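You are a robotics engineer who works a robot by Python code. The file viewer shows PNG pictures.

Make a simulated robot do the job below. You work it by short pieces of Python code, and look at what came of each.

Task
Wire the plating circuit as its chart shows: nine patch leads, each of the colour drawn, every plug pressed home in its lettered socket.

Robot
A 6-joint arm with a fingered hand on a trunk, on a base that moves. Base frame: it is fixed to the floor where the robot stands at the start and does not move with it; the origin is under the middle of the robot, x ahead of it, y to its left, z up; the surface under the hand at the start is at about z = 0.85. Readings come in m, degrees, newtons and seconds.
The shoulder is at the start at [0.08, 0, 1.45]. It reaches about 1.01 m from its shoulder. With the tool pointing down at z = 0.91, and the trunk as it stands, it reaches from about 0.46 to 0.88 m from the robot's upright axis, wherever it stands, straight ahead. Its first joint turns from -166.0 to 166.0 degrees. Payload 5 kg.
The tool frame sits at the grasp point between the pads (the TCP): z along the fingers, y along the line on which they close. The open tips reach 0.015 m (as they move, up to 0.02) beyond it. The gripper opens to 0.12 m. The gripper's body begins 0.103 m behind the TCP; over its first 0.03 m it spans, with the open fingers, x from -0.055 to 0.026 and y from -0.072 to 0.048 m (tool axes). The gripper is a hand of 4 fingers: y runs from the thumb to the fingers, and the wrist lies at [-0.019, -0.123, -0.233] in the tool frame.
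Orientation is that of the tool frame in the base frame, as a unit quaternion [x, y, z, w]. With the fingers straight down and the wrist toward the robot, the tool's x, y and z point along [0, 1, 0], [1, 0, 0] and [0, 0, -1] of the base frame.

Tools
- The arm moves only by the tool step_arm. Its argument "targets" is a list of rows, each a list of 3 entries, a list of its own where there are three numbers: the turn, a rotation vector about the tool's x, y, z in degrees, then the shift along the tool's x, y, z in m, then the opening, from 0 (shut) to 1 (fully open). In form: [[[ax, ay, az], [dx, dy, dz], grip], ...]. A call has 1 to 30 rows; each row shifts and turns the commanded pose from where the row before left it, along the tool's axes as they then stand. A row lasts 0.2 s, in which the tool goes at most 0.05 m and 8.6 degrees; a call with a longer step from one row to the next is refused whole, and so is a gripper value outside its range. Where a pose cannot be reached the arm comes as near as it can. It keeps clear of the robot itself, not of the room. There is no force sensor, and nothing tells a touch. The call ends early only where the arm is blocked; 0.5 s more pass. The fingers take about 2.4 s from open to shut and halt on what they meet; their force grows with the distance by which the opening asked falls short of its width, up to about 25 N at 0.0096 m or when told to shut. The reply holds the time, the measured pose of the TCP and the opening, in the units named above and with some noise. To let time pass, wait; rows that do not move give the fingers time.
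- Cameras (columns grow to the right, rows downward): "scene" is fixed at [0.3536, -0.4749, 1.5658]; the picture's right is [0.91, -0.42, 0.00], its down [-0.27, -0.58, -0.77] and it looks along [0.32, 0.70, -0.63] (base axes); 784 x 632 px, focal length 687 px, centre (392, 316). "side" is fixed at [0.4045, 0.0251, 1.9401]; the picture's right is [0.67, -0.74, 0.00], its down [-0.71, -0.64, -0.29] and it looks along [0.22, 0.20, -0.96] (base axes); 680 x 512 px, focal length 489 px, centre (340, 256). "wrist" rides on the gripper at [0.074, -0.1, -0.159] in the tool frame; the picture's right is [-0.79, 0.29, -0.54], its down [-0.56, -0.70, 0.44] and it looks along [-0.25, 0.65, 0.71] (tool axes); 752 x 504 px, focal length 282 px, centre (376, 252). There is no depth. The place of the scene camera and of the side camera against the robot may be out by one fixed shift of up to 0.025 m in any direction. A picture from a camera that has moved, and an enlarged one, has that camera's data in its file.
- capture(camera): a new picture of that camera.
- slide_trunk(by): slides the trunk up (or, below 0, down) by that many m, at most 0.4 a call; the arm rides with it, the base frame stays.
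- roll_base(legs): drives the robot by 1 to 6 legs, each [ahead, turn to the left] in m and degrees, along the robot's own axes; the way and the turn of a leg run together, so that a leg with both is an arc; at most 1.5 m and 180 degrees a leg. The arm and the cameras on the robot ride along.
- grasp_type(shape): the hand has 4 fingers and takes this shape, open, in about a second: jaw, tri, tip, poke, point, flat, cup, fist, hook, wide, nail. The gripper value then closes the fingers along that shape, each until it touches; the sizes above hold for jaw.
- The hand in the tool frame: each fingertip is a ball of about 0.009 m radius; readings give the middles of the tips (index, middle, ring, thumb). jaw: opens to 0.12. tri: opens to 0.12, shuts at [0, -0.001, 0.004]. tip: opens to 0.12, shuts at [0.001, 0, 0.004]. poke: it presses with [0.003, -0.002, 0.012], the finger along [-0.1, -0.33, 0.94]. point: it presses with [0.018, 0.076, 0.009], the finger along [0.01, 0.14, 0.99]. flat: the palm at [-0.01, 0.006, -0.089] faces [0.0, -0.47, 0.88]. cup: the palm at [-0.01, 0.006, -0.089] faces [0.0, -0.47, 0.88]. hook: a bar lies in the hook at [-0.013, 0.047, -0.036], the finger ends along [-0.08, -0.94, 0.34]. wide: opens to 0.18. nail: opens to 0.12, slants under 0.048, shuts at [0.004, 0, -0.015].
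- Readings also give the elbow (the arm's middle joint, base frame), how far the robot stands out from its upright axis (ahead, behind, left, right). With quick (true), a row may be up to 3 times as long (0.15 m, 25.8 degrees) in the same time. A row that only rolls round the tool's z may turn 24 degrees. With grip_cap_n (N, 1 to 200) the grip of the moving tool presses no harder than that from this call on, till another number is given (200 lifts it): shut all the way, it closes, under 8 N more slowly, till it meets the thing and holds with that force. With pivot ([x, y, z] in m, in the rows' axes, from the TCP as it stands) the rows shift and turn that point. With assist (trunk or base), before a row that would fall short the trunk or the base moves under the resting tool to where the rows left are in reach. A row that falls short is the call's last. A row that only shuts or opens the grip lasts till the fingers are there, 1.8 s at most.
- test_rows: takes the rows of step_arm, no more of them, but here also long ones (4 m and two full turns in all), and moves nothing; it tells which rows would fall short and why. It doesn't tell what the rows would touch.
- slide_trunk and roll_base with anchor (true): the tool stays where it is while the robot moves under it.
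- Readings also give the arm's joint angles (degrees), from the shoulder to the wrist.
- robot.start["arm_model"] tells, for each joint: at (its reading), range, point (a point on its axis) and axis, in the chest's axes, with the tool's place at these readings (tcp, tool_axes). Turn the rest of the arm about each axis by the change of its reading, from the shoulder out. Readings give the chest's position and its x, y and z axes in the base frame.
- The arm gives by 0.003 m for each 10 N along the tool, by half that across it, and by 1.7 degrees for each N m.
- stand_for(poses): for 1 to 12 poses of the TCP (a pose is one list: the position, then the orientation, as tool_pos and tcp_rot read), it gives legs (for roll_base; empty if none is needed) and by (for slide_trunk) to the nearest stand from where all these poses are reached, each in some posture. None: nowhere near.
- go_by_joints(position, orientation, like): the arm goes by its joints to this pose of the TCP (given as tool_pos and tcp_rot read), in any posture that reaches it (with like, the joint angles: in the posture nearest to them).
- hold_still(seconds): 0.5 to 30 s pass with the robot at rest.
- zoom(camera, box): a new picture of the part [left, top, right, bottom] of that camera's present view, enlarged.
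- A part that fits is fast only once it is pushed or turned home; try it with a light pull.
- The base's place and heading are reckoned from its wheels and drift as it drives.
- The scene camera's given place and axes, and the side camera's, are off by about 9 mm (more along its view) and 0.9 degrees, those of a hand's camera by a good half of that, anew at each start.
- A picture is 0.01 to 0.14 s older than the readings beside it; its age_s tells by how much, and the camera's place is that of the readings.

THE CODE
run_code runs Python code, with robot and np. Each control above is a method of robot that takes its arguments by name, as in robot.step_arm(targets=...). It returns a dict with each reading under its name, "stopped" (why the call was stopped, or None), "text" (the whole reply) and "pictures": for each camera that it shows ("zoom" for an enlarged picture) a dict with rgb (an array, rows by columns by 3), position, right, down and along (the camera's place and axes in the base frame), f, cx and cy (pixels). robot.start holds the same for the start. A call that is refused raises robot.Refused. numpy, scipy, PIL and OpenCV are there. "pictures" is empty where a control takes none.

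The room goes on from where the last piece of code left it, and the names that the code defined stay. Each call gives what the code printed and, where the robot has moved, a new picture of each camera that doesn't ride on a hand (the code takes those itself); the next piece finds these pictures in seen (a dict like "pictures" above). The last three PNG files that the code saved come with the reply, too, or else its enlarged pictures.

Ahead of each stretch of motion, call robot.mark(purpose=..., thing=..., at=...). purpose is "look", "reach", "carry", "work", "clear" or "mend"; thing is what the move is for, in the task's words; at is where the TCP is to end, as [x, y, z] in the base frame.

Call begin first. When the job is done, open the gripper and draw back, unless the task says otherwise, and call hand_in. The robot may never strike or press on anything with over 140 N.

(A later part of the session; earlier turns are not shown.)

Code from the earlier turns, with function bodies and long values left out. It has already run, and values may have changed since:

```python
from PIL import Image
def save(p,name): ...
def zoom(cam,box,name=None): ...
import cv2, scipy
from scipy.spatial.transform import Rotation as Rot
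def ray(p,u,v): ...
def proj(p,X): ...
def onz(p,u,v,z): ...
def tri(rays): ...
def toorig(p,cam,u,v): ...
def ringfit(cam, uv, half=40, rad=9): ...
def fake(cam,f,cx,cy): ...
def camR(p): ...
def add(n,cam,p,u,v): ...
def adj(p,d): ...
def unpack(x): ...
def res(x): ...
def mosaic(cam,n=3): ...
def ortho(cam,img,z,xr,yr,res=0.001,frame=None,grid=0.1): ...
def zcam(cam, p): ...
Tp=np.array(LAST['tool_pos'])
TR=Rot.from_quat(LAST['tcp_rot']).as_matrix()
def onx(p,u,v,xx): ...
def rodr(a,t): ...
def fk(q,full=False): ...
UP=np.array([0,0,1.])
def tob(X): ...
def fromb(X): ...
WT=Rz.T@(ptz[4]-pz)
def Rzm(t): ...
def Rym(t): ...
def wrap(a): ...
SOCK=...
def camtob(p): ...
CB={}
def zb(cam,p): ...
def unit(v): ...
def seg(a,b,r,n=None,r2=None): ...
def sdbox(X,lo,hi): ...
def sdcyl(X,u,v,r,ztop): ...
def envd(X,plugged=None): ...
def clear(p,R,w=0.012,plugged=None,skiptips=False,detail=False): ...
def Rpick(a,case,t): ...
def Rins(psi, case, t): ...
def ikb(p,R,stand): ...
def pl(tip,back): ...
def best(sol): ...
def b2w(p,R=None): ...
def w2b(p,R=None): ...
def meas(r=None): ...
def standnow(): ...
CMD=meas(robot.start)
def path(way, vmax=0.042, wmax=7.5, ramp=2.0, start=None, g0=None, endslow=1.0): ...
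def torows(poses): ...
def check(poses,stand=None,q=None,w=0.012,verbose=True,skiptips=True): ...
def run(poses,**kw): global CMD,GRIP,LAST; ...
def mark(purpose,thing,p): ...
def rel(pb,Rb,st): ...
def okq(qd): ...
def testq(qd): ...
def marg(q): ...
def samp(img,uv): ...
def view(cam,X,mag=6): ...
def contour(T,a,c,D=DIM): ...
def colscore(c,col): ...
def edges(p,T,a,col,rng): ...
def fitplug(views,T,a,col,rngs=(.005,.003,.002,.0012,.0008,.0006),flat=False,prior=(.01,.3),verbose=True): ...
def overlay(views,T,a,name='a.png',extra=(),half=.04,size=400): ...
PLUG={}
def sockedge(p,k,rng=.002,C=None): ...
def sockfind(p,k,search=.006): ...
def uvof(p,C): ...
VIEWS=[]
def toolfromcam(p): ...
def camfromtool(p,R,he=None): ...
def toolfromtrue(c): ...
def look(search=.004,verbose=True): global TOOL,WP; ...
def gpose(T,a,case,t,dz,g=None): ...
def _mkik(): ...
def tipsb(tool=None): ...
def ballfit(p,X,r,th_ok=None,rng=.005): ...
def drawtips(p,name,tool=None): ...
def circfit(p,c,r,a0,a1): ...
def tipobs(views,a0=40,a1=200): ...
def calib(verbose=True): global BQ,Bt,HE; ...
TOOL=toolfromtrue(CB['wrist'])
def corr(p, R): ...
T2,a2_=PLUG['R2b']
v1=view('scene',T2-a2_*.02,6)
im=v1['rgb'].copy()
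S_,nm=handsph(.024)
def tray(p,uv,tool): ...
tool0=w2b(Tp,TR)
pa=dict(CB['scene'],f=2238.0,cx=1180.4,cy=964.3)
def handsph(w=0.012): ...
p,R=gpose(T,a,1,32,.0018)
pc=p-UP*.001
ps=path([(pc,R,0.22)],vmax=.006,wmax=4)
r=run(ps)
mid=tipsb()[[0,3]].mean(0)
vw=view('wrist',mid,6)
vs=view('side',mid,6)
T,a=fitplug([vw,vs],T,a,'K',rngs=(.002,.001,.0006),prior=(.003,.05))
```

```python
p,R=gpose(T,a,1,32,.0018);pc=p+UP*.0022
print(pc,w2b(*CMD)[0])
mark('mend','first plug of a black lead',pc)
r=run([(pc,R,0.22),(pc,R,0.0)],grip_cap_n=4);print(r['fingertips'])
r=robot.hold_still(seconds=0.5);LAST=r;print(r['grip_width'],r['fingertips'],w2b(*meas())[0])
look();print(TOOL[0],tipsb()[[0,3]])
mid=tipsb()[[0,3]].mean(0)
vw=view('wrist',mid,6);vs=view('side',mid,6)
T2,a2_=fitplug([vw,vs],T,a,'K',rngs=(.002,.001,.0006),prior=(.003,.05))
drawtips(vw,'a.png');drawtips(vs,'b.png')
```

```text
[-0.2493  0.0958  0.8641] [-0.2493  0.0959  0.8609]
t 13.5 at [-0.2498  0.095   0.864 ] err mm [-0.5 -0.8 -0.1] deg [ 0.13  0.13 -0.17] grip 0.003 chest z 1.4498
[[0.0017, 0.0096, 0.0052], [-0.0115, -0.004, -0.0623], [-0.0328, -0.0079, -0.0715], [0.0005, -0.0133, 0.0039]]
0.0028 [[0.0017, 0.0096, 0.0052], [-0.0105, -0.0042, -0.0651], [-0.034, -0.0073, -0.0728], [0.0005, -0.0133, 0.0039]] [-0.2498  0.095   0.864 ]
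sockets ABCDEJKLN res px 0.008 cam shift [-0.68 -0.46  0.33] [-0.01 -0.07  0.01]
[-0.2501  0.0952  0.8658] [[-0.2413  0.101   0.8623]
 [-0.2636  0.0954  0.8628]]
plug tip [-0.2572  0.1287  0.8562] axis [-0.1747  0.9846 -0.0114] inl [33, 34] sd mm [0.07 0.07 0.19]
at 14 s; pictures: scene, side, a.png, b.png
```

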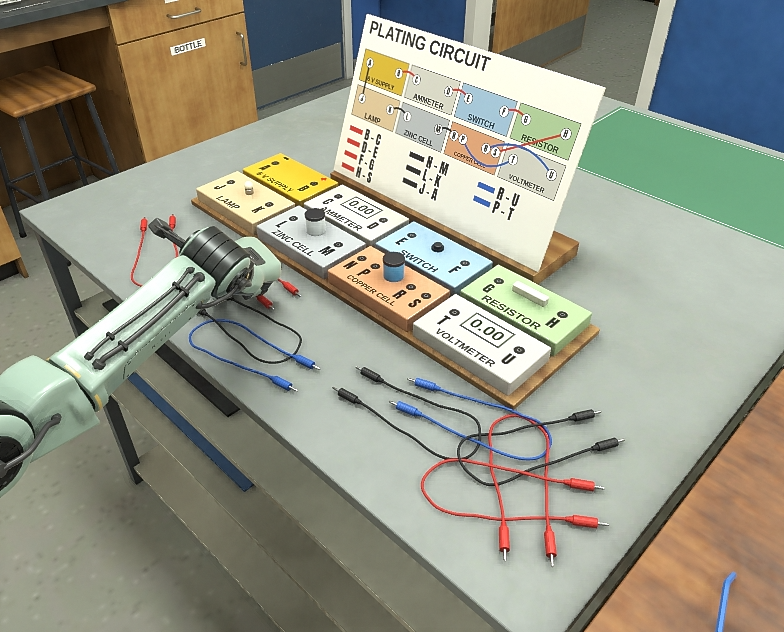

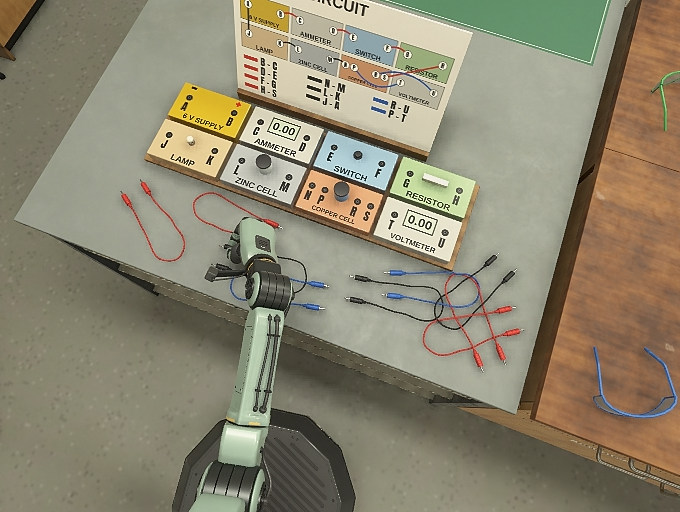

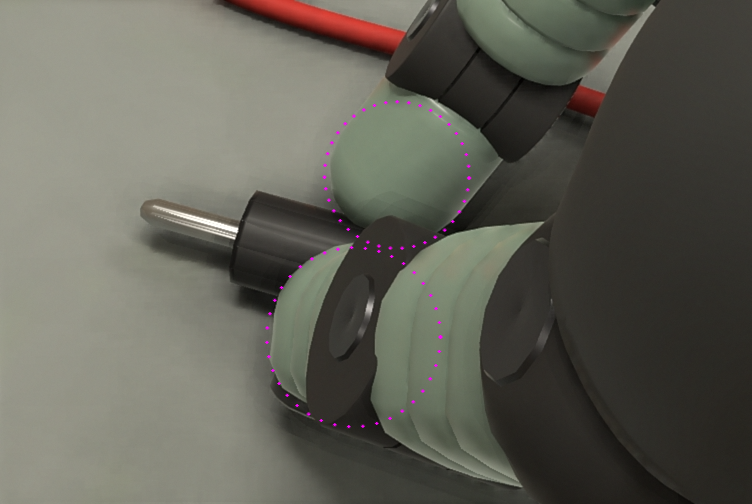

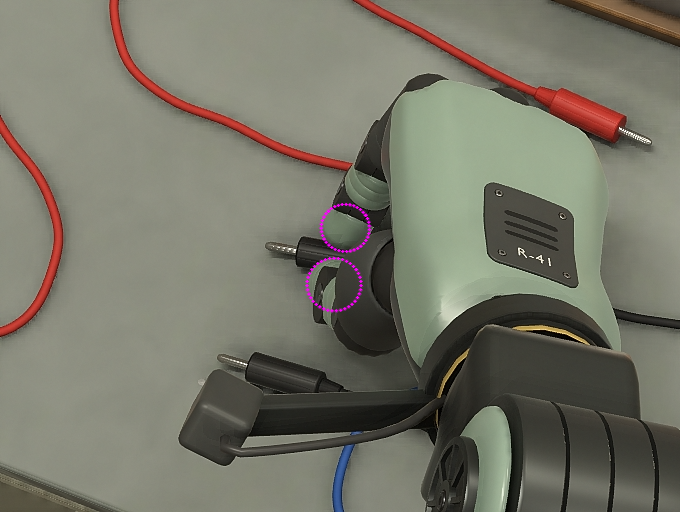

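```python
pc,Rc=w2b(*CMD)
mark('carry','first plug of a black lead',pc+UP*.03)
r=run(path([(pc+UP*.03,Rc,0)],vmax=.008));print(r['fingertips'])
look();print(TOOL[0],tipsb()[[0,3]])
mid=tipsb()[[0,3]].mean(0)
vw=view('wrist',mid,5);vs=view('side',mid,6)
drawtips(vw,'a.png');drawtips(vs,'b.png')
```

```text
t 15.6 at [-0.2506  0.0971  0.8936] err mm [-1.3  1.2 -0.5] deg [ 0.12  0.08 -0.02] grip 0.0001 chest z 1.4489
[[0.0034, 0.0048, 0.0052], [-0.0105, -0.0044, -0.0622], [-0.0325, -0.0081, -0.0721], [0.0007, -0.0088, 0.0034]]
sockets ABCDEFJKL res px 0.008 cam shift [-0.86 -0.   -0.01] [ 0.05 -0.13 -0.03]
[-0.2503  0.0956  0.8941] [[-0.2466  0.102   0.8915]
 [-0.2594  0.0965  0.8916]]
at 19 s; pictures: scene, side, a.png, b.png
```

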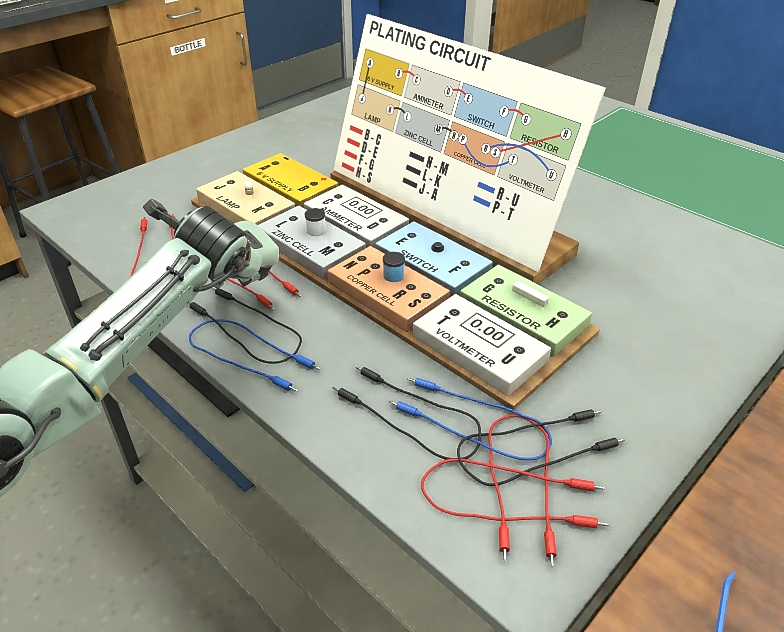

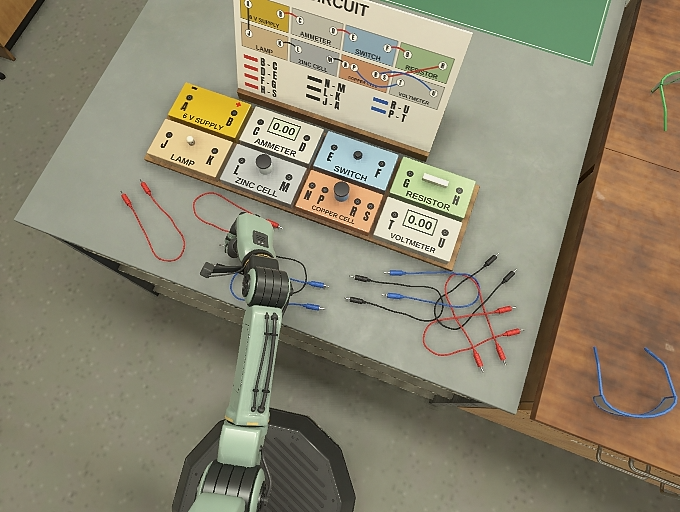

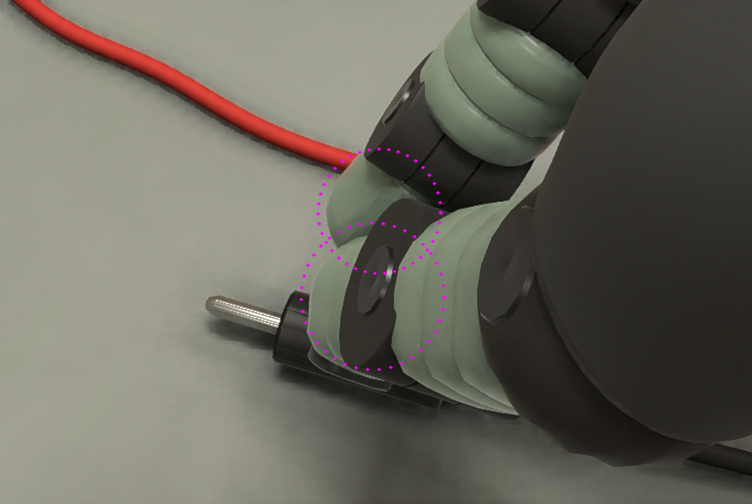

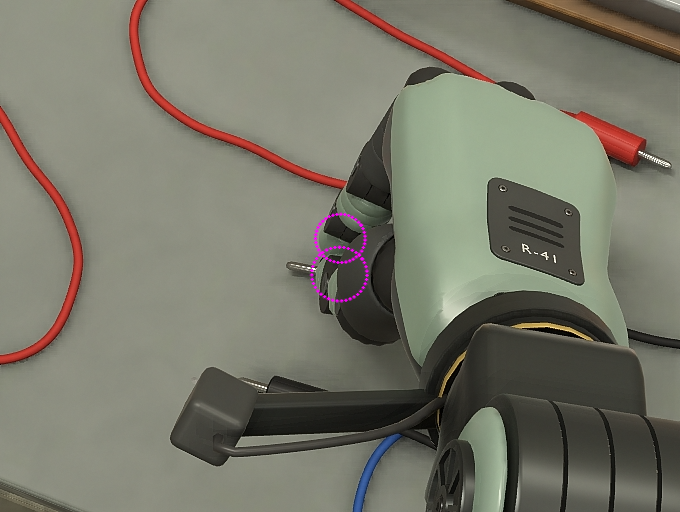

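```python
mark('mend','first plug of a black lead',w2b(*CMD)[0])
r=robot.grasp_type(shape='nail');LAST=r;GRIP=1.0;print(r['fingertips'],r['grip_width'],w2b(*meas())[0],w2b(*CMD)[0])
pc,Rc=w2b(*CMD)
r=run([(pc,Rc,0.2)],grip_cap_n=5);print(r['text'])
r=robot.hold_still(seconds=0.5);LAST=r;print(r['grip_width'],r['fingertips'],w2b(*meas())[0])
look();print(TOOL[0],tipsb()[[0,3]])
mid=tipsb()[[0,3]].mean(0)
vw=view('wrist',mid,4);vs=view('side',mid,6)
drawtips(vw,'a.png');drawtips(vs,'b.png');drawtips(view('scene',mid,6),'c.png')
```

```text
[[0.0, 0.0624, 0.005], [-0.0111, -0.004, -0.0559], [-0.0331, -0.0079, -0.0658], [0.0001, -0.068, 0.0026]] 0.1097 [-0.2506  0.0972  0.8934] [-0.2493  0.0958  0.8941]
t 22.4 at [-0.2506  0.0972  0.8934] err mm [-1.3  1.3 -0.7] deg [ 0.12  0.08 -0.02] grip 0.0245 chest z 1.4489
time: 22.4
tool_pos: [0.4848, 0.436, 0.8935]
tcp_rot: [0.474, 0.836, 0.136, -0.241]
grip_width: 0.0245
shape: nail
fingertips: [[0.0032, 0.0198, -0.0148], [-0.0111, -0.004, -0.0559], [-0.0331, -0.0079, -0.0658], [0.0032, -0.023, -0.0171]]
joint angles: [-34.0, 10.0, 0.0, 90.9, 26.6, -61.1, 9.7]
elbow: [0.1688, 0.059, 1.056]
joints allow a turn about the tool's z of: [150.0, -100.0]
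trunk travel left (down, up): [-0.729, 0.111]
robot x, y, heading: [-0.0022, -0.0003, 0.1]
stands out: [0.574, 0.296, 0.463, 0.338]
chest position: [-0.0009, 0.0008, 1.4489]
chest axes: [[1.0, 0.0, 0.0], [0.0, 1.0, -0.0001], [0.0, 0.0001, 1.0]]
0.0248 [[0.0044, 0.0208, -0.0148], [-0.0113, -0.0046, -0.0551], [-0.0328, -0.0089, -0.0667], [0.0035, -0.0224, -0.0168]] [-0.2506  0.0972  0.8934]
sockets ABCDEFJKL res px 0.008 cam shift [-0.8  -0.    0.35] [ 0.04 -0.11 -0.04]
[-0.2504  0.0956  0.8942] [[-0.2291  0.0951  0.909 ]
 [-0.2713  0.0858  0.9103]]
at 23 s; pictures: scene, side, a.png, b.png, c.png
```

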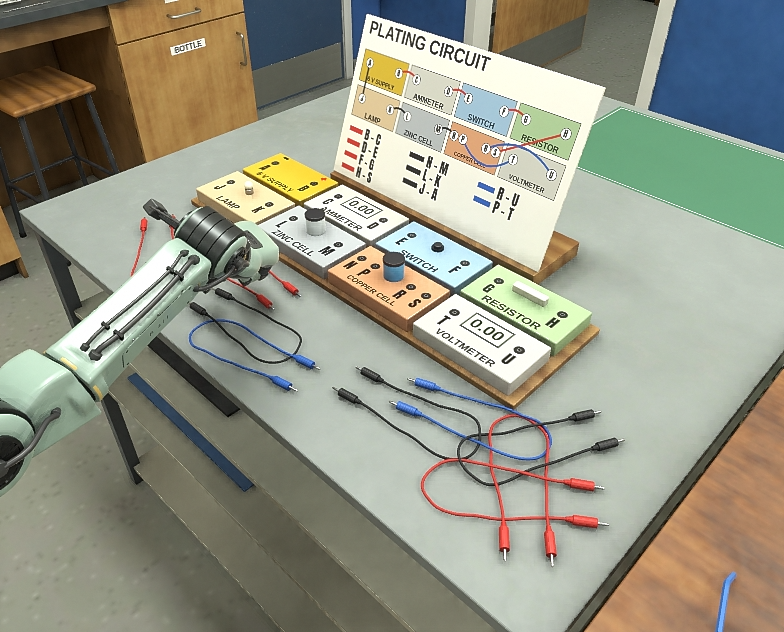

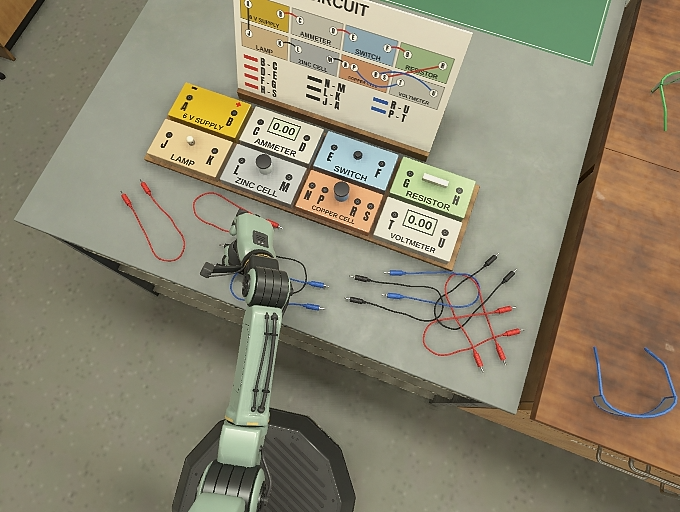

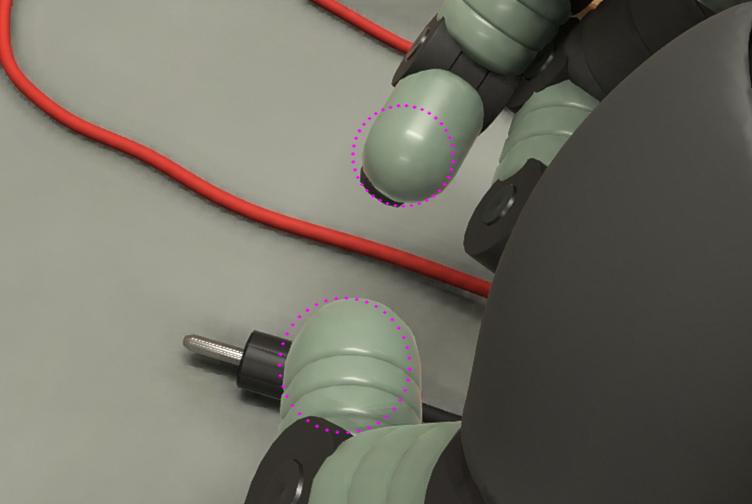

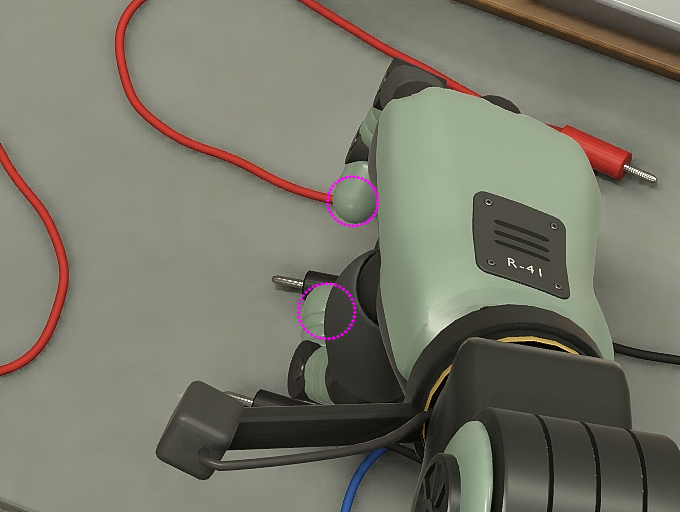

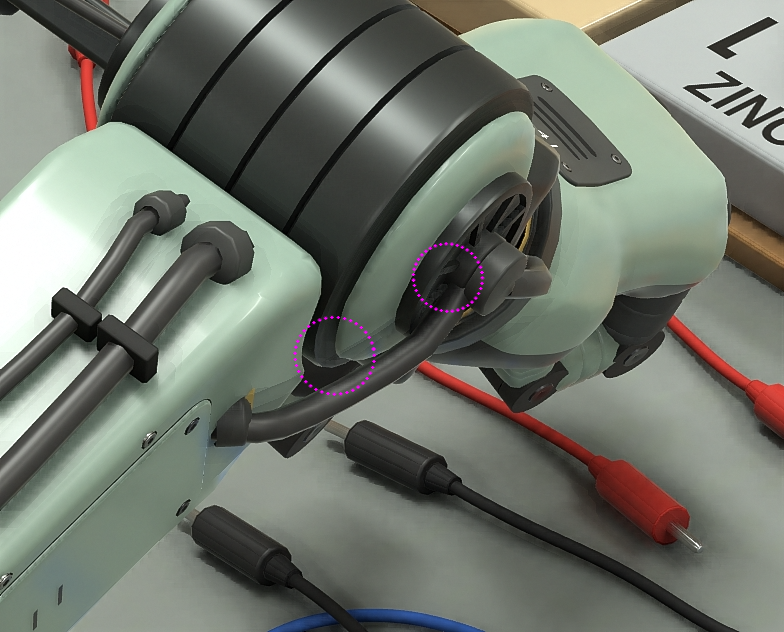

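```python
def handsph(w=0.012):
    o=(w-0.012)/2
    S={}
    S['index']=seg([.008,.039,-.095],[.006,.050+.3*o,-.045],.0115)+seg([.006,.050+.3*o,-.045],[.005,.034+.8*o,-.026],.0115)+seg([.005,.034+.8*o,-.026],[.004,.0135+o,-.015],.0105,r2=.0085)
    S['thumb']=seg([0,-.038,-.095],[.002,-.045-.4*o,-.066],.017,r2=.015)+seg([.002,-.045-.4*o,-.066],[.003,-.040-.8*o,-.031],.013)+seg([.003,-.040-.8*o,-.031],[.0035,-.0155-o,-.017],.0125,r2=.0105)
    S['middle']=seg([-.014,.041,-.092],[-.0135,.034,-.037],.012)+seg([-.0135,.034,-.037],[-.0125,.0,-.038],.012)+seg([-.0125,.0,-.038],[-.0118,-.004,-.056],.0105)
    S['ring']=seg([-.036,.039,-.095],[-.0355,.033,-.042],.012)+seg([-.0355,.033,-.042],[-.0345,-.002,-.045],.012)+seg([-.0345,-.002,-.045],[-.033,-.008,-.065],.0105)
    S['palm']=sum([seg([xx,.03,-.103],[xx,-.055,-.14],.019) for xx in(-.041,-.016,.01)],[])+seg([-.0195,-.062,-.152],[-.0195,-.1,-.2],.042)
    S['cam']=seg([.078,-.11,-.168],[.078,-.11,-.169],.026,2)+seg([.078,-.12,-.18],[0,-.1,-.2],.015)
    S['wrist']=[np.r_[WT,.085]]
    return np.array(sum(S.values(),[])),sum([[k]*len(v) for k,v in S.items()],[])
HS={}
def clear(p,R,w=0.012,plugged=None,skiptips=False,detail=False,lying=None):
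    if w not in HS: HS[w]=handsph(w)
    S,nm=HS[w];X=p+S[:,:3]@R.T;out=[];D=envd(X,plugged)
    for k,(T,a) in (lying or {}).items():
        s=np.clip((T-X)@a,.018,.038);D[k]=np.linalg.norm(X-(T-s[:,None]*a),axis=1)-.006
    for k,d in D.items():
        d=d-S[:,3]
        if skiptips and k in('table',): d=np.where(S[:,2]>-0.024,1,d)
        i=np.argmin(d);out.append((round(float(d[i]),4),k,nm[i]))
    out.sort();return out[:4] if detail else out[0]
PINCH=np.array([0.0037,-0.0005,-0.0155])
T,a=fitplug([view('scene',T2),vw,vs],T2,a2_,'K',rngs=(.003,.002,.001,.0006),flat=True);PLUG['K1a']=(T,a)
PLUG['R2b']=fitplug([view(c,PLUG['R2b'][0]) for c in('scene','side')],*PLUG['R2b'],'R',flat=True)
for t in(12,16,20,24):
    p,R=gpose(T,a,1,t,.004);print(t,clear(p,R,.022,skiptips=True,detail=True,lying={k:v for k,v in PLUG.items() if k!='K1a'}))
p,R=gpose(T,a,1,17,.0025)
ps=path([(p+UP*.015,R,0.2),(p,R,0.2)],vmax=.015,endslow=2);check(ps)
mark('mend','first plug of a black lead',p)
r=run(ps);print(r['fingertips'])
look();print(p,TOOL[0],tipsb()[[0,3]])
mid=tipsb()[[0,3]].mean(0)
vw=view('wrist',mid,5);vs=view('side',mid,6)
drawtips(vw,'a.png');drawtips(vs,'b.png')
```

```text
plug tip [-0.2558  0.1287  0.8565] axis [-0.1686  0.9857 -0.007 ] inl [48, 34, 28] sd mm [0.04 0.04 0.07]
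plug tip [-0.2183  0.0101  0.8573] axis [-0.0801 -0.9965  0.0253] inl [44, 4] sd mm [0.13 0.19 0.19]
12 [(0.0012, 'K1b', 'thumb'), (0.0074, 'R2b', 'ring'), (0.0087, 'table', 'thumb'), (0.0361, 'R2a', 'ring')]
16 [(0.0012, 'K1b', 'thumb'), (0.0041, 'R2b', 'ring'), (0.0084, 'table', 'thumb'), (0.0344, 'R2a', 'ring')]
20 [(0.0008, 'R2b', 'ring'), (0.0011, 'K1b', 'thumb'), (0.0082, 'table', 'thumb'), (0.0329, 'R2a', 'ring')]
24 [(-0.0023, 'R2b', 'ring'), (0.001, 'K1b', 'thumb'), (0.0063, 'table', 'ring'), (0.0318, 'R2a', 'ring')]
rows 7 margin 52 maxdq 8 elbow z 1.05 clear (0.0069, 'table', 'thumb', 6) q_end [-41.  11.   0.  86.   8. -58.  14.]
t 24.8 at [-0.2487  0.0981  0.8471] err mm [ 1.6 -1.1  4.2] deg [-0.15  0.43  0.45] grip 0.0247 chest z 1.4487
[[0.004, 0.022, -0.0147], [-0.0113, -0.0046, -0.0551], [-0.0328, -0.0089, -0.0667], [0.0035, -0.0224, -0.0168]]
sockets CDEJKL res px 0.078 cam shift [-3.54  0.61 -2.81] [-0.14 -0.32 -0.06]
[-0.2503  0.0992  0.8429] [-0.2507  0.0983  0.845 ] [[-0.2289  0.1017  0.8601]
 [-0.2724  0.0929  0.8622]]
at 26 s; pictures: scene, side, a.png, b.png
```

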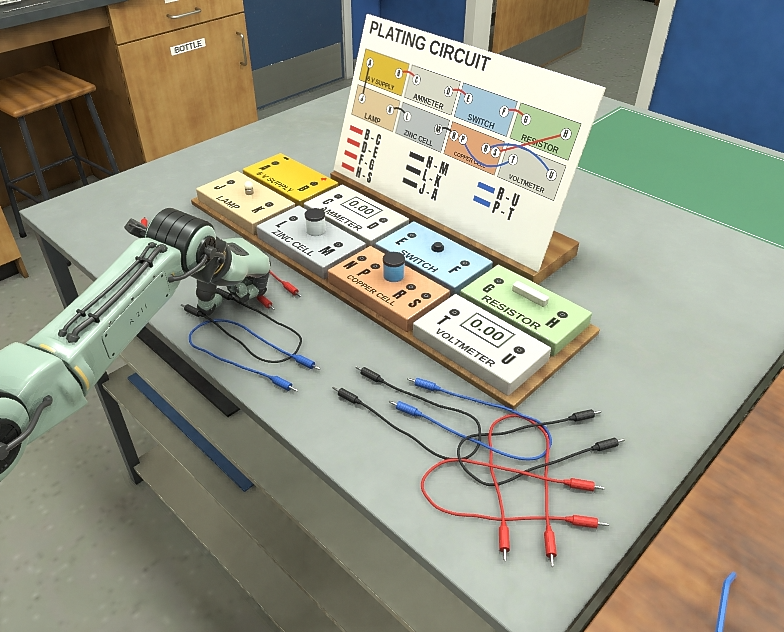

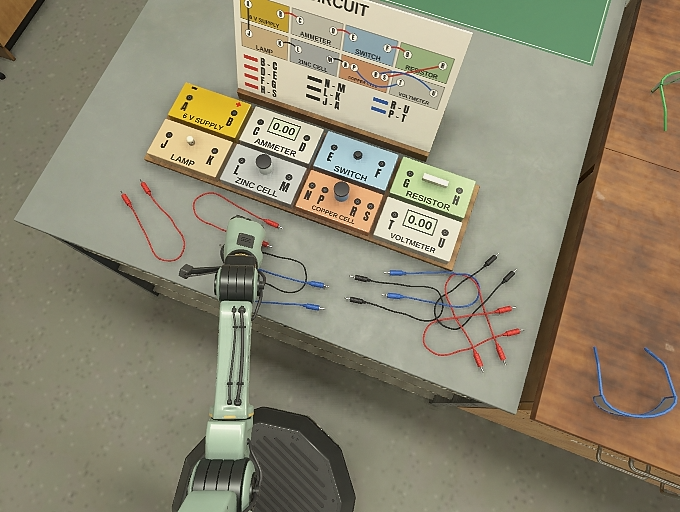

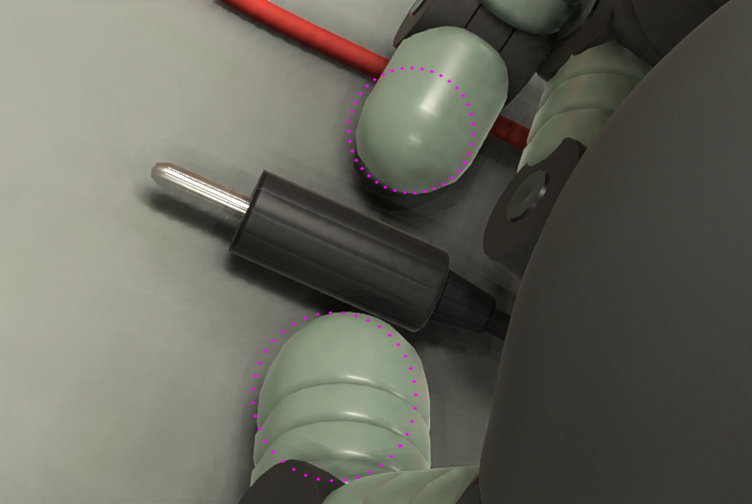

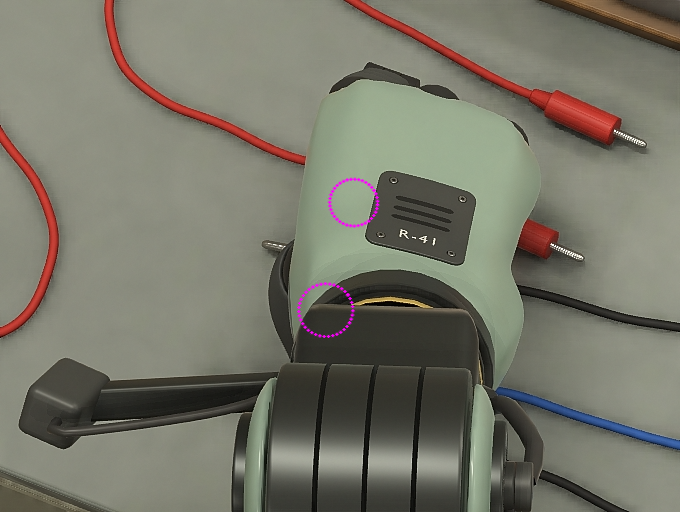

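```python
VIEWS.pop()
pc,Rc=w2b(*CMD)
mark('mend','first plug of a black lead',pc)
r=run([(pc+UP*.001,Rc,0.2),(pc+UP*.001,Rc,0.0)],grip_cap_n=5);print(r['fingertips'])
look();print(TOOL[0],tipsb()[[0,3]])
mid=tipsb()[[0,3]].mean(0);drawtips(view('wrist',mid,5),'a.png')
mark('carry','first plug of a black lead',pc+UP*.033)
r=run(path([(pc+UP*.033,Rc,0)],vmax=.008));print(r['fingertips'])
look();print(TOOL[0],tipsb()[[0,3]])
mid=tipsb()[[0,3]].mean(0)
vw=view('wrist',mid,5);vs=view('scene',mid,6)
drawtips(vw,'b.png');save(vs,'c.png')
```

```text
t 27.9 at [-0.2516  0.0987  0.8446] err mm [-1.3 -0.4  0.7] deg [-0.27  0.06  0.24] grip 0.005 chest z 1.4493
[[0.0062, 0.0086, -0.0155], [-0.0114, -0.0049, -0.0623], [-0.0323, -0.0084, -0.0709], [0.0032, -0.0165, -0.0175]]
sockets ABCDEJKL res px 0.007 cam shift [-1.35  0.42  1.39] [-0.03  0.02  0.02]
[-0.2505  0.0983  0.8442] [[-0.2422  0.1012  0.8608]
 [-0.2664  0.0935  0.8619]]
t 29.4 at [-0.2504  0.0997  0.8775] err mm [-0.1  0.5  1.6] deg [-0.27  0.06  0.24] grip 0.0048 chest z 1.4493
[[0.0062, 0.0086, -0.0155], [-0.0115, -0.0038, -0.0672], [-0.0326, -0.0068, -0.0755], [0.0022, -0.0163, -0.0165]]
sockets ABCDJKL res px 0.009 cam shift [-0.86  0.27 -0.09] [-0.01 -0.1  -0.  ]
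[-0.2508  0.0988  0.8763] [[-0.2426  0.1017  0.8929]
 [-0.2664  0.0934  0.8928]]
at 29 s; pictures: scene, side, a.png, b.png, c.png
```

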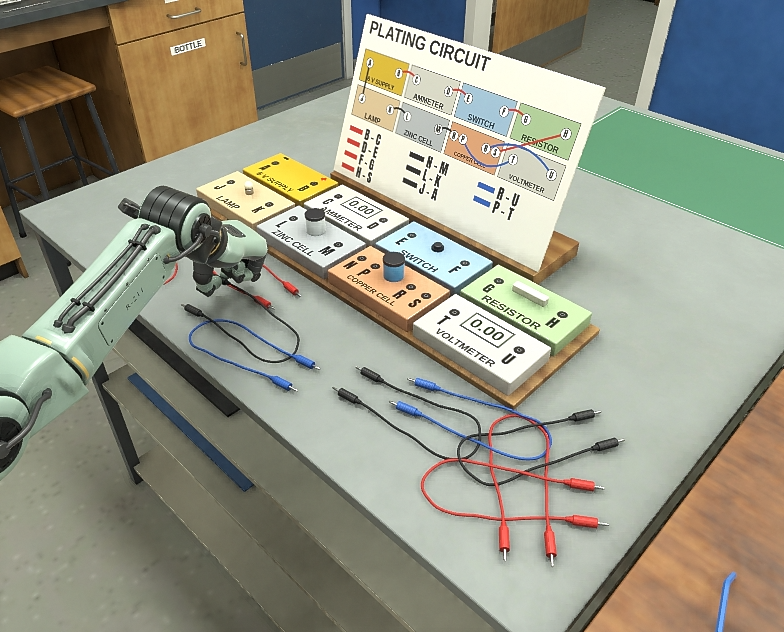

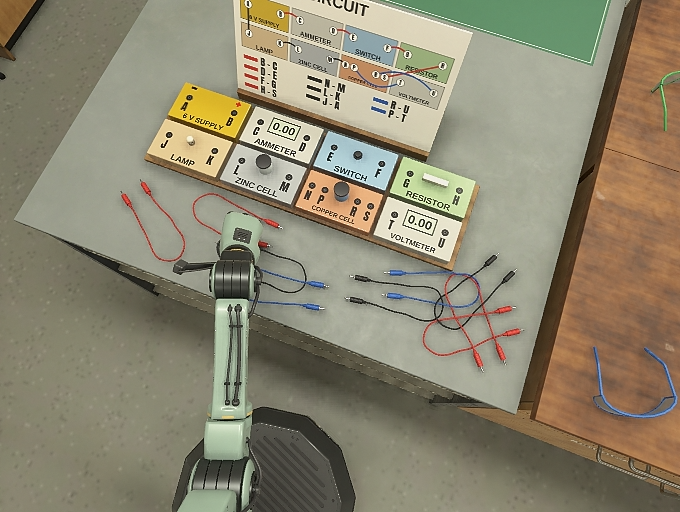

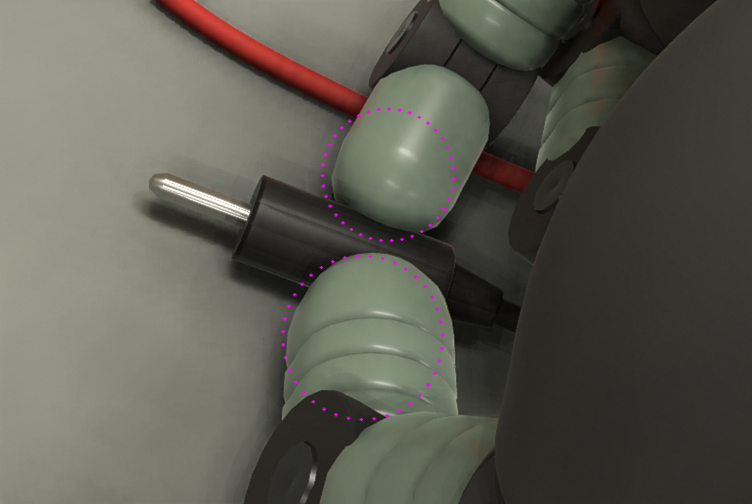

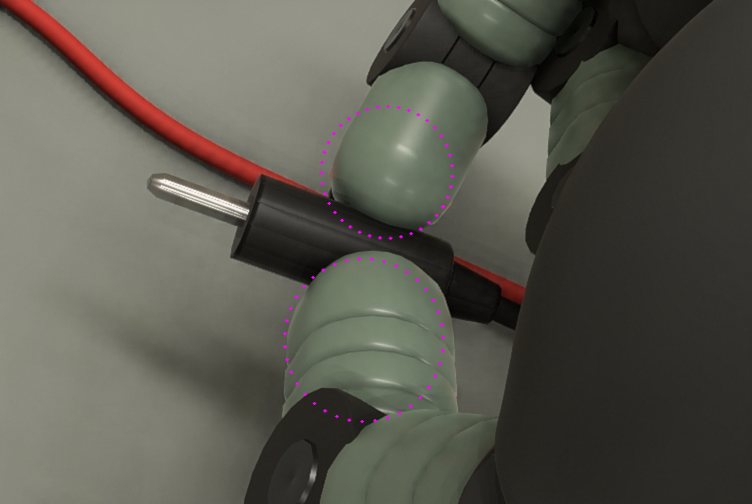

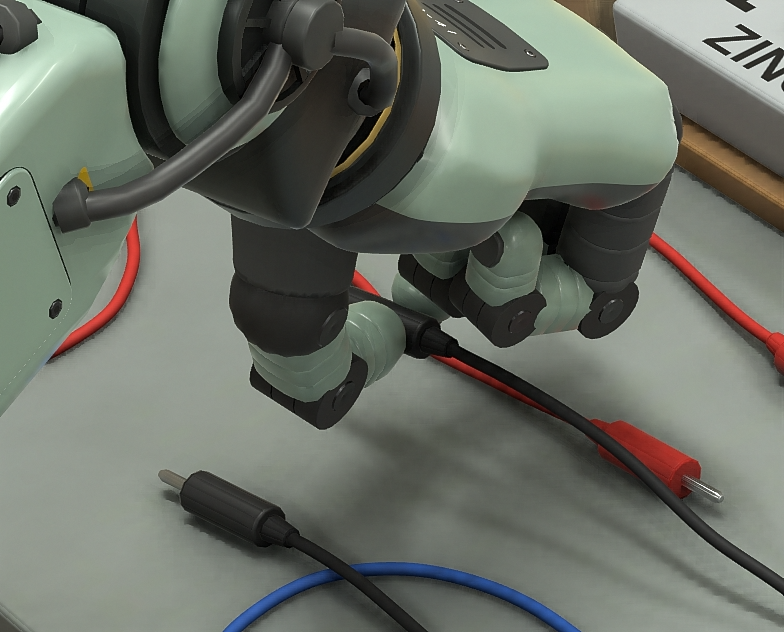

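```python
T0=T+UP*.032
T,a=fitplug([vw,vs],T0,a,'K',rngs=(.003,.002,.001,.0006),prior=(.003,.1))
overlay([vw,vs],T,a,'a.png',half=.035,size=500)
def inhand(T,a): return TOOL[1].T@(T-TOOL[0]),TOOL[1].T@a
HT,HA=inhand(T,a);print(HT,HA,np.degrees(np.arctan2(HA[2],HA[0])),'pinch on axis',HT-HA*((HT-PINCH)@HA),(HT-PINCH)@HA)
def ipose(k,psi,h,lean=(0,0)):
    # plug upright over socket k, pin tip h above it
    y=np.array([np.cos(np.radians(psi)),np.sin(np.radians(psi)),0]);yt=unit(np.array([0,1,0])-HA*HA[1])
    R=np.stack([-UP,y,np.cross(-UP,y)],1)@np.stack([HA,yt,np.cross(HA,yt)],1).T
    return SOCK[k]+UP*h-R@HT,R
def scan(k,psis,lying=None):
    for psi in psis:
        p,R=ipose(k,psi,-.0138);print(psi,'marg %.0f'%best(ikb(p,R,standnow())),clear(p,R,.02,detail=True,lying=lying))
scan('M',range(0,130,15),{k:v for k,v in PLUG.items() if k!='K1a'})
```

```text
plug tip [-0.2568  0.1285  0.8839] axis [-0.1247  0.9843 -0.1249] inl [23, 30] sd mm [0.08 0.05 0.09]
[ 0.0312 -0.0008  0.0015] [0.9122 0.0472 0.407 ] 24.04551891419452 pinch on axis [ 0.002  -0.0023 -0.0115] 0.032021556959932945
0 marg -99 [(0.0054, 'zinc', 'palm'), (0.0085, 'mod', 'index'), (0.0319, 'table', 'cam'), (0.0335, 'board', 'index')]
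15 marg -99 [(0.0007, 'zinc', 'index'), (0.0085, 'mod', 'index'), (0.0319, 'table', 'cam'), (0.0335, 'board', 'index')]
30 marg 5 [(-0.0121, 'zinc', 'index'), (0.0085, 'mod', 'index'), (0.0319, 'table', 'cam'), (0.0335, 'board', 'index')]
45 marg 34 [(-0.0176, 'zinc', 'index'), (0.0085, 'mod', 'index'), (0.0319, 'table', 'cam'), (0.0335, 'board', 'index')]
60 marg 44 [(-0.0224, 'zinc', 'index'), (0.0085, 'mod', 'index'), (0.0319, 'table', 'cam'), (0.0335, 'board', 'index')]
75 marg 47 [(-0.0138, 'zinc', 'index'), (0.0085, 'mod', 'index'), (0.0319, 'table', 'cam'), (0.0335, 'board', 'index')]
90 marg 44 [(-0.0033, 'zinc', 'index'), (0.0085, 'mod', 'index'), (0.0319, 'table', 'cam'), (0.0335, 'board', 'index')]
105 marg 33 [(0.0071, 'zinc', 'index'), (0.0085, 'mod', 'index'), (0.0319, 'table', 'cam'), (0.0335, 'board', 'index')]
120 marg -99 [(0.0085, 'mod', 'index'), (0.0181, 'zinc', 'index'), (0.0275, 'board', 'cam'), (0.0319, 'table', 'cam')]
at 29 s; pictures: a.png
```

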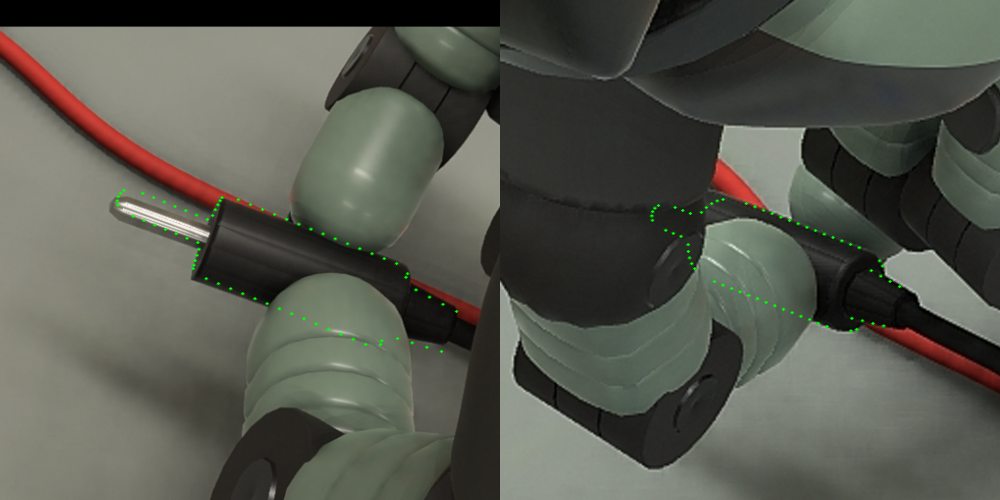

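```python
def hand_for(case,t,g=.033):
    a=np.array([case*np.cos(np.radians(t)),0,np.sin(np.radians(t))]);dn=np.array([-case*np.sin(np.radians(t)),0,np.cos(np.radians(t))])
    return PINCH+dn*.004+a*g,a
def ipose(k,psi,h,H=None):
    ht,ha=H or (HT,HA)
    y=np.array([np.cos(np.radians(psi)),np.sin(np.radians(psi)),0]);yt=unit(np.array([0,1,0])-ha*ha[1])
    R=np.stack([-UP,y,np.cross(-UP,y)],1)@np.stack([ha,yt,np.cross(ha,yt)],1).T
    return SOCK[k]+UP*h-R@ht,R
def blockers(p,R,k,w=.018,m=.002):
    if w not in HS: HS[w]=handsph(w)
    S,nm=HS[w];X=p+S[:,:3]@R.T;D={n:(d-S[:,3]).min() for n,d in envd(X,[x for x in SOCK if x!=k]).items()}
    if min(v for n,v in D.items() if n[0]!='p')<m: return None
    return ''.join(n[1] for n,v in D.items() if n[0]=='p' and v<m)
ST2=(-.76,-.10,20,1.37)
for case,t in((1,18),(1,25),(-1,45),(-1,52)):
    print('case',case,t)
    for k in SOCK:
        o=[]
        for psi in case*np.arange(-45,136,15):
            p,R=ipose(k,psi,-.0138,hand_for(case,t));b=blockers(p,R,k)
            if b is not None and best(ikb(p,R,ST2))>5: o.append('%d%s'%(psi,':'+b if b else ''))
        print(' ',k,' '.join(o))
```

```text
case 1 18
  A 60 75:J
  B 45 60 75:K
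  C 45:BK 60:B 75:L
  D 
  E 45:DM 60:DN 75:NP
  F 
  G 45:FS 60:FS
  H 
  J 45 60 75 90
  K 90 105 120:L
  L 15:K 30:K 45:K 60:K 75
  M 0:L 105:N 120:N
  N 45:M 60:M 75:MP 90:P
  P 0:MN 15:MN 30:MN 45:N 60:N
  R 120:S
  S 90:R 105:RT 120:T
  T 30:RS 45:S 60:S 75:S 90 105 120
  U 0:T 15:T 30 45 60 75 90 105
case 1 25
  A 60 75:J
  B 45 60 75:K
  C 45:B 60:B 75:L
  D 45 60 75:M
  E 45:D 60:D 75:N
  F 45 75:R
  G 45:FS 60:F
  H 
  J 45 60 75 90
  K 15 30 90 105 120:L
  L 0 15:K 30:K 45:K 60:K 75
  M 0 105:N 120:N
  N 30:M 45:M 60:M 75:MP 90:P
  P 0:MN 15:MN 30:MN 45:N 60:N
  R 120:S
  S 90:R 105:RT 120:T
  T 0:R 15:R 30:RS 45:S 60:S 75:S 90 105 120
  U 0 15 30 45 60 75 90 105
case -1 45
  A 
  B 
  C 
  D 
  E 
  F 
  G 
  H -30 -45
  J 
  K 
  L 
  M 
  N 
  P 
  R 
  S 
  T 
  U 0 -15 -30 -45
case -1 52
  A 0 -15 -30 -45
  B 15:C 0:C -15:C -30:C -45:C -60:C -75:C
  C 15 0 -15 -30 -45 -60 -75 -90
  D 15:E 0:E -15:E -30:E -45:E -60:E -75:E -90 -105:M
  E -60 -75 -90 -105
  F 0:G -15:G -30:G -45:G -60:G -75:G -90 -105 -120
  G -105:T -120
  H -30 -45 -60
  J 30
  K 45 30 15:L 0:L -15:L -30:L -45:L -60:L -75:L -90
  L -105
  M 45:N 30 15:N 0:N -15:NP -30:NP -45:N -60:N -75:N
  N -90:P -105:MP -120:M
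  P 
  R 30:S 15:S 0:S -15:ST -30:ST -45:S
  S 30 15:T 0:T -15:T -30:T -45:T -60:T -75:RT -90:R
  T 15 0 -15 -30 -45 -60 -75 -90 -105:S -120:S -135:S
  U 0 -15 -30 -45 -60 -75 -90 -105 -120 -135
at 29 s; pictures: none, as the robot has not moved
```

```python
HT,HA=hand_for(1,19,.032)
for psi in range(45,91,5):
    p,R=ipose('L',psi,-.0138);print(psi,'marg %.0f'%best(ikb(p,R,standnow())),clear(p,R,.02,detail=True))
for k,psi in(('K',90),('K',100),('K',110)):
    p,R=ipose(k,psi,-.0138);print(k,psi,'marg %.0f'%best(ikb(p,R,standnow())),clear(p,R,.02,detail=True,plugged=['L']))
p,R=ipose('L',70,.012)
cp,cR=w2b(*CMD)
def slerp(Ra,Rb,f): return Ra@Rot.from_rotvec(f*Rot.from_matrix(Ra.T@Rb).as_rotvec()).as_matrix()
way=[(np.array([-.235,.10,.93]),slerp(cR,R,.15),0),(np.array([-.13,.13,.975]),slerp(cR,R,.75),0),(p+UP*.02,R,0),(p,R,0)]
ps=path(way,vmax=.035);check(ps)
print(robot.test_rows(targets=torows(ps))['text'])
```

```text
45 marg -99 [(0.0089, 'mod', 'thumb'), (0.0118, 'table', 'cam'), (0.0254, 'zinc', 'thumb'), (0.0339, 'board', 'thumb')]
50 marg -99 [(0.0089, 'mod', 'thumb'), (0.0118, 'table', 'cam'), (0.0237, 'zinc', 'thumb'), (0.0339, 'board', 'thumb')]
55 marg 10 [(0.0089, 'mod', 'thumb'), (0.0118, 'table', 'cam'), (0.0212, 'zinc', 'thumb'), (0.0339, 'board', 'thumb')]
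60 marg 19 [(0.0089, 'mod', 'thumb'), (0.0118, 'table', 'cam'), (0.0187, 'zinc', 'thumb'), (0.0339, 'board', 'thumb')]
65 marg 25 [(0.0089, 'mod', 'thumb'), (0.0118, 'table', 'cam'), (0.0155, 'zinc', 'thumb'), (0.0339, 'board', 'thumb')]
70 marg 28 [(0.0089, 'mod', 'thumb'), (0.0118, 'table', 'cam'), (0.0118, 'zinc', 'thumb'), (0.0339, 'board', 'thumb')]
75 marg 30 [(0.0078, 'zinc', 'thumb'), (0.0089, 'mod', 'thumb'), (0.0118, 'table', 'cam'), (0.0339, 'board', 'thumb')]
80 marg 31 [(0.0037, 'zinc', 'thumb'), (0.0089, 'mod', 'thumb'), (0.0118, 'table', 'cam'), (0.0339, 'board', 'thumb')]
85 marg 31 [(-0.0003, 'zinc', 'thumb'), (0.0089, 'mod', 'thumb'), (0.0118, 'table', 'cam'), (0.0339, 'board', 'thumb')]
90 marg 30 [(-0.0042, 'zinc', 'thumb'), (0.0089, 'mod', 'thumb'), (0.0118, 'table', 'cam'), (0.0339, 'board', 'thumb')]
K 90 marg 15 [(0.007, 'lamp', 'index'), (0.0089, 'mod', 'thumb'), (0.0118, 'table', 'cam'), (0.0139, 'pL', 'thumb')]
K 100 marg 7 [(0.008, 'pL', 'thumb'), (0.0089, 'mod', 'thumb'), (0.0118, 'table', 'cam'), (0.0132, 'lamp', 'index')]
K 110 marg -99 [(0.0034, 'pL', 'thumb'), (0.0089, 'mod', 'thumb'), (0.0118, 'table', 'cam'), (0.0201, 'lamp', 'index')]
rows 17 margin 36 maxdq 14 elbow z 1.06 clear (0.0171, 'zinc', 'thumb', 16) q_end [-50.  30.   0.  51. -57. -12. -19.]
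every row is in reach
fingertips at the last pose, as now bent (base frame): [[0.642, 0.569, 0.932], [0.598, 0.556, 0.965], [0.597, 0.554, 0.989], [0.642, 0.544, 0.937]]
at 29 s; pictures: scene, side
```

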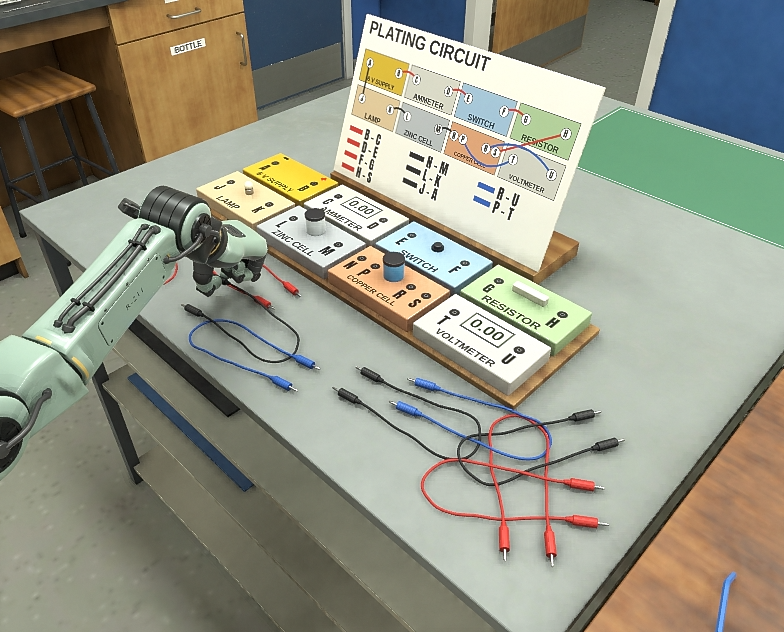

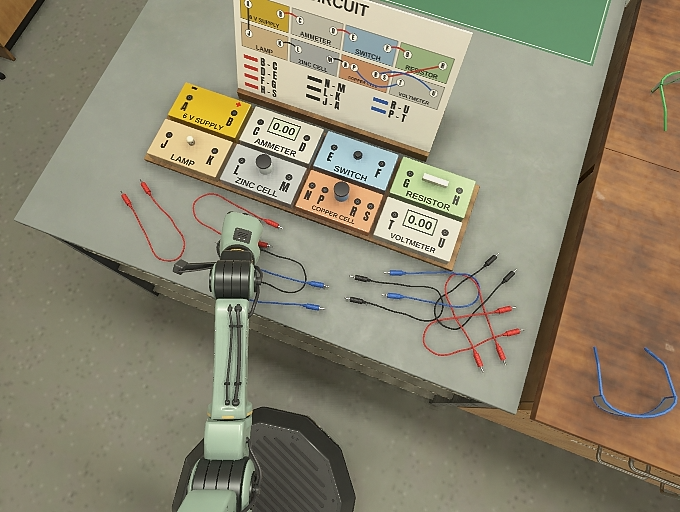

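```python
p,R=ipose('L',66,.012)
way=[(np.array([-.235,.10,.93]),slerp(cR,R,.15),0),(np.array([-.13,.13,.975]),slerp(cR,R,.75),0),(p+UP*.02,R,0),(p,R,0)]
ps=path(way,vmax=.035);check(ps);check(ps+path([ipose('L',66,-.016)+(0,)],start=(p,R),vmax=.005))
mark('carry','black plug to socket L',p)
r=run(ps,grip_cap_n=7);print(r['fingertips'])
look();print(p,TOOL[0])
T=TOOL[0]+TOOL[1]@HT;a=TOOL[1]@HA
VS=[view('wrist',T-a*.015,4),view('scene',T-a*.015),view('side',T-a*.015)]
overlay(VS,T,a,'a.png',half=.04,size=450,extra=[SOCK['L']]);save(WP,'b.png');save(view('scene',T,3),'c.png')
```

```text
rows 17 margin 34 maxdq 15 elbow z 1.06 clear (0.0195, 'zinc', 'thumb', 16) q_end [-51.  31.   0.  49. -69. -16.  -6.]
rows 25 margin 25 maxdq 15 elbow z 1.06 clear (0.0067, 'mod', 'thumb', 24) q_end [-51.  34.   0.  40. -93. -15.  19.]
t 33.3 at [-0.0446  0.1518  0.9321] err mm [-0.6  1.1 -0.8] deg [-0.16 -0.04  0.3 ] grip 0.0035 chest z 1.4493
[[0.006, 0.0083, -0.0139], [-0.0113, -0.0033, -0.0692], [-0.0321, -0.005, -0.0779], [0.0026, -0.0147, -0.0165]]
no sockets []
[-0.044   0.1506  0.933 ] [-0.044   0.151   0.9323]
at 34 s; pictures: scene, side, a.png, b.png, c.png
```

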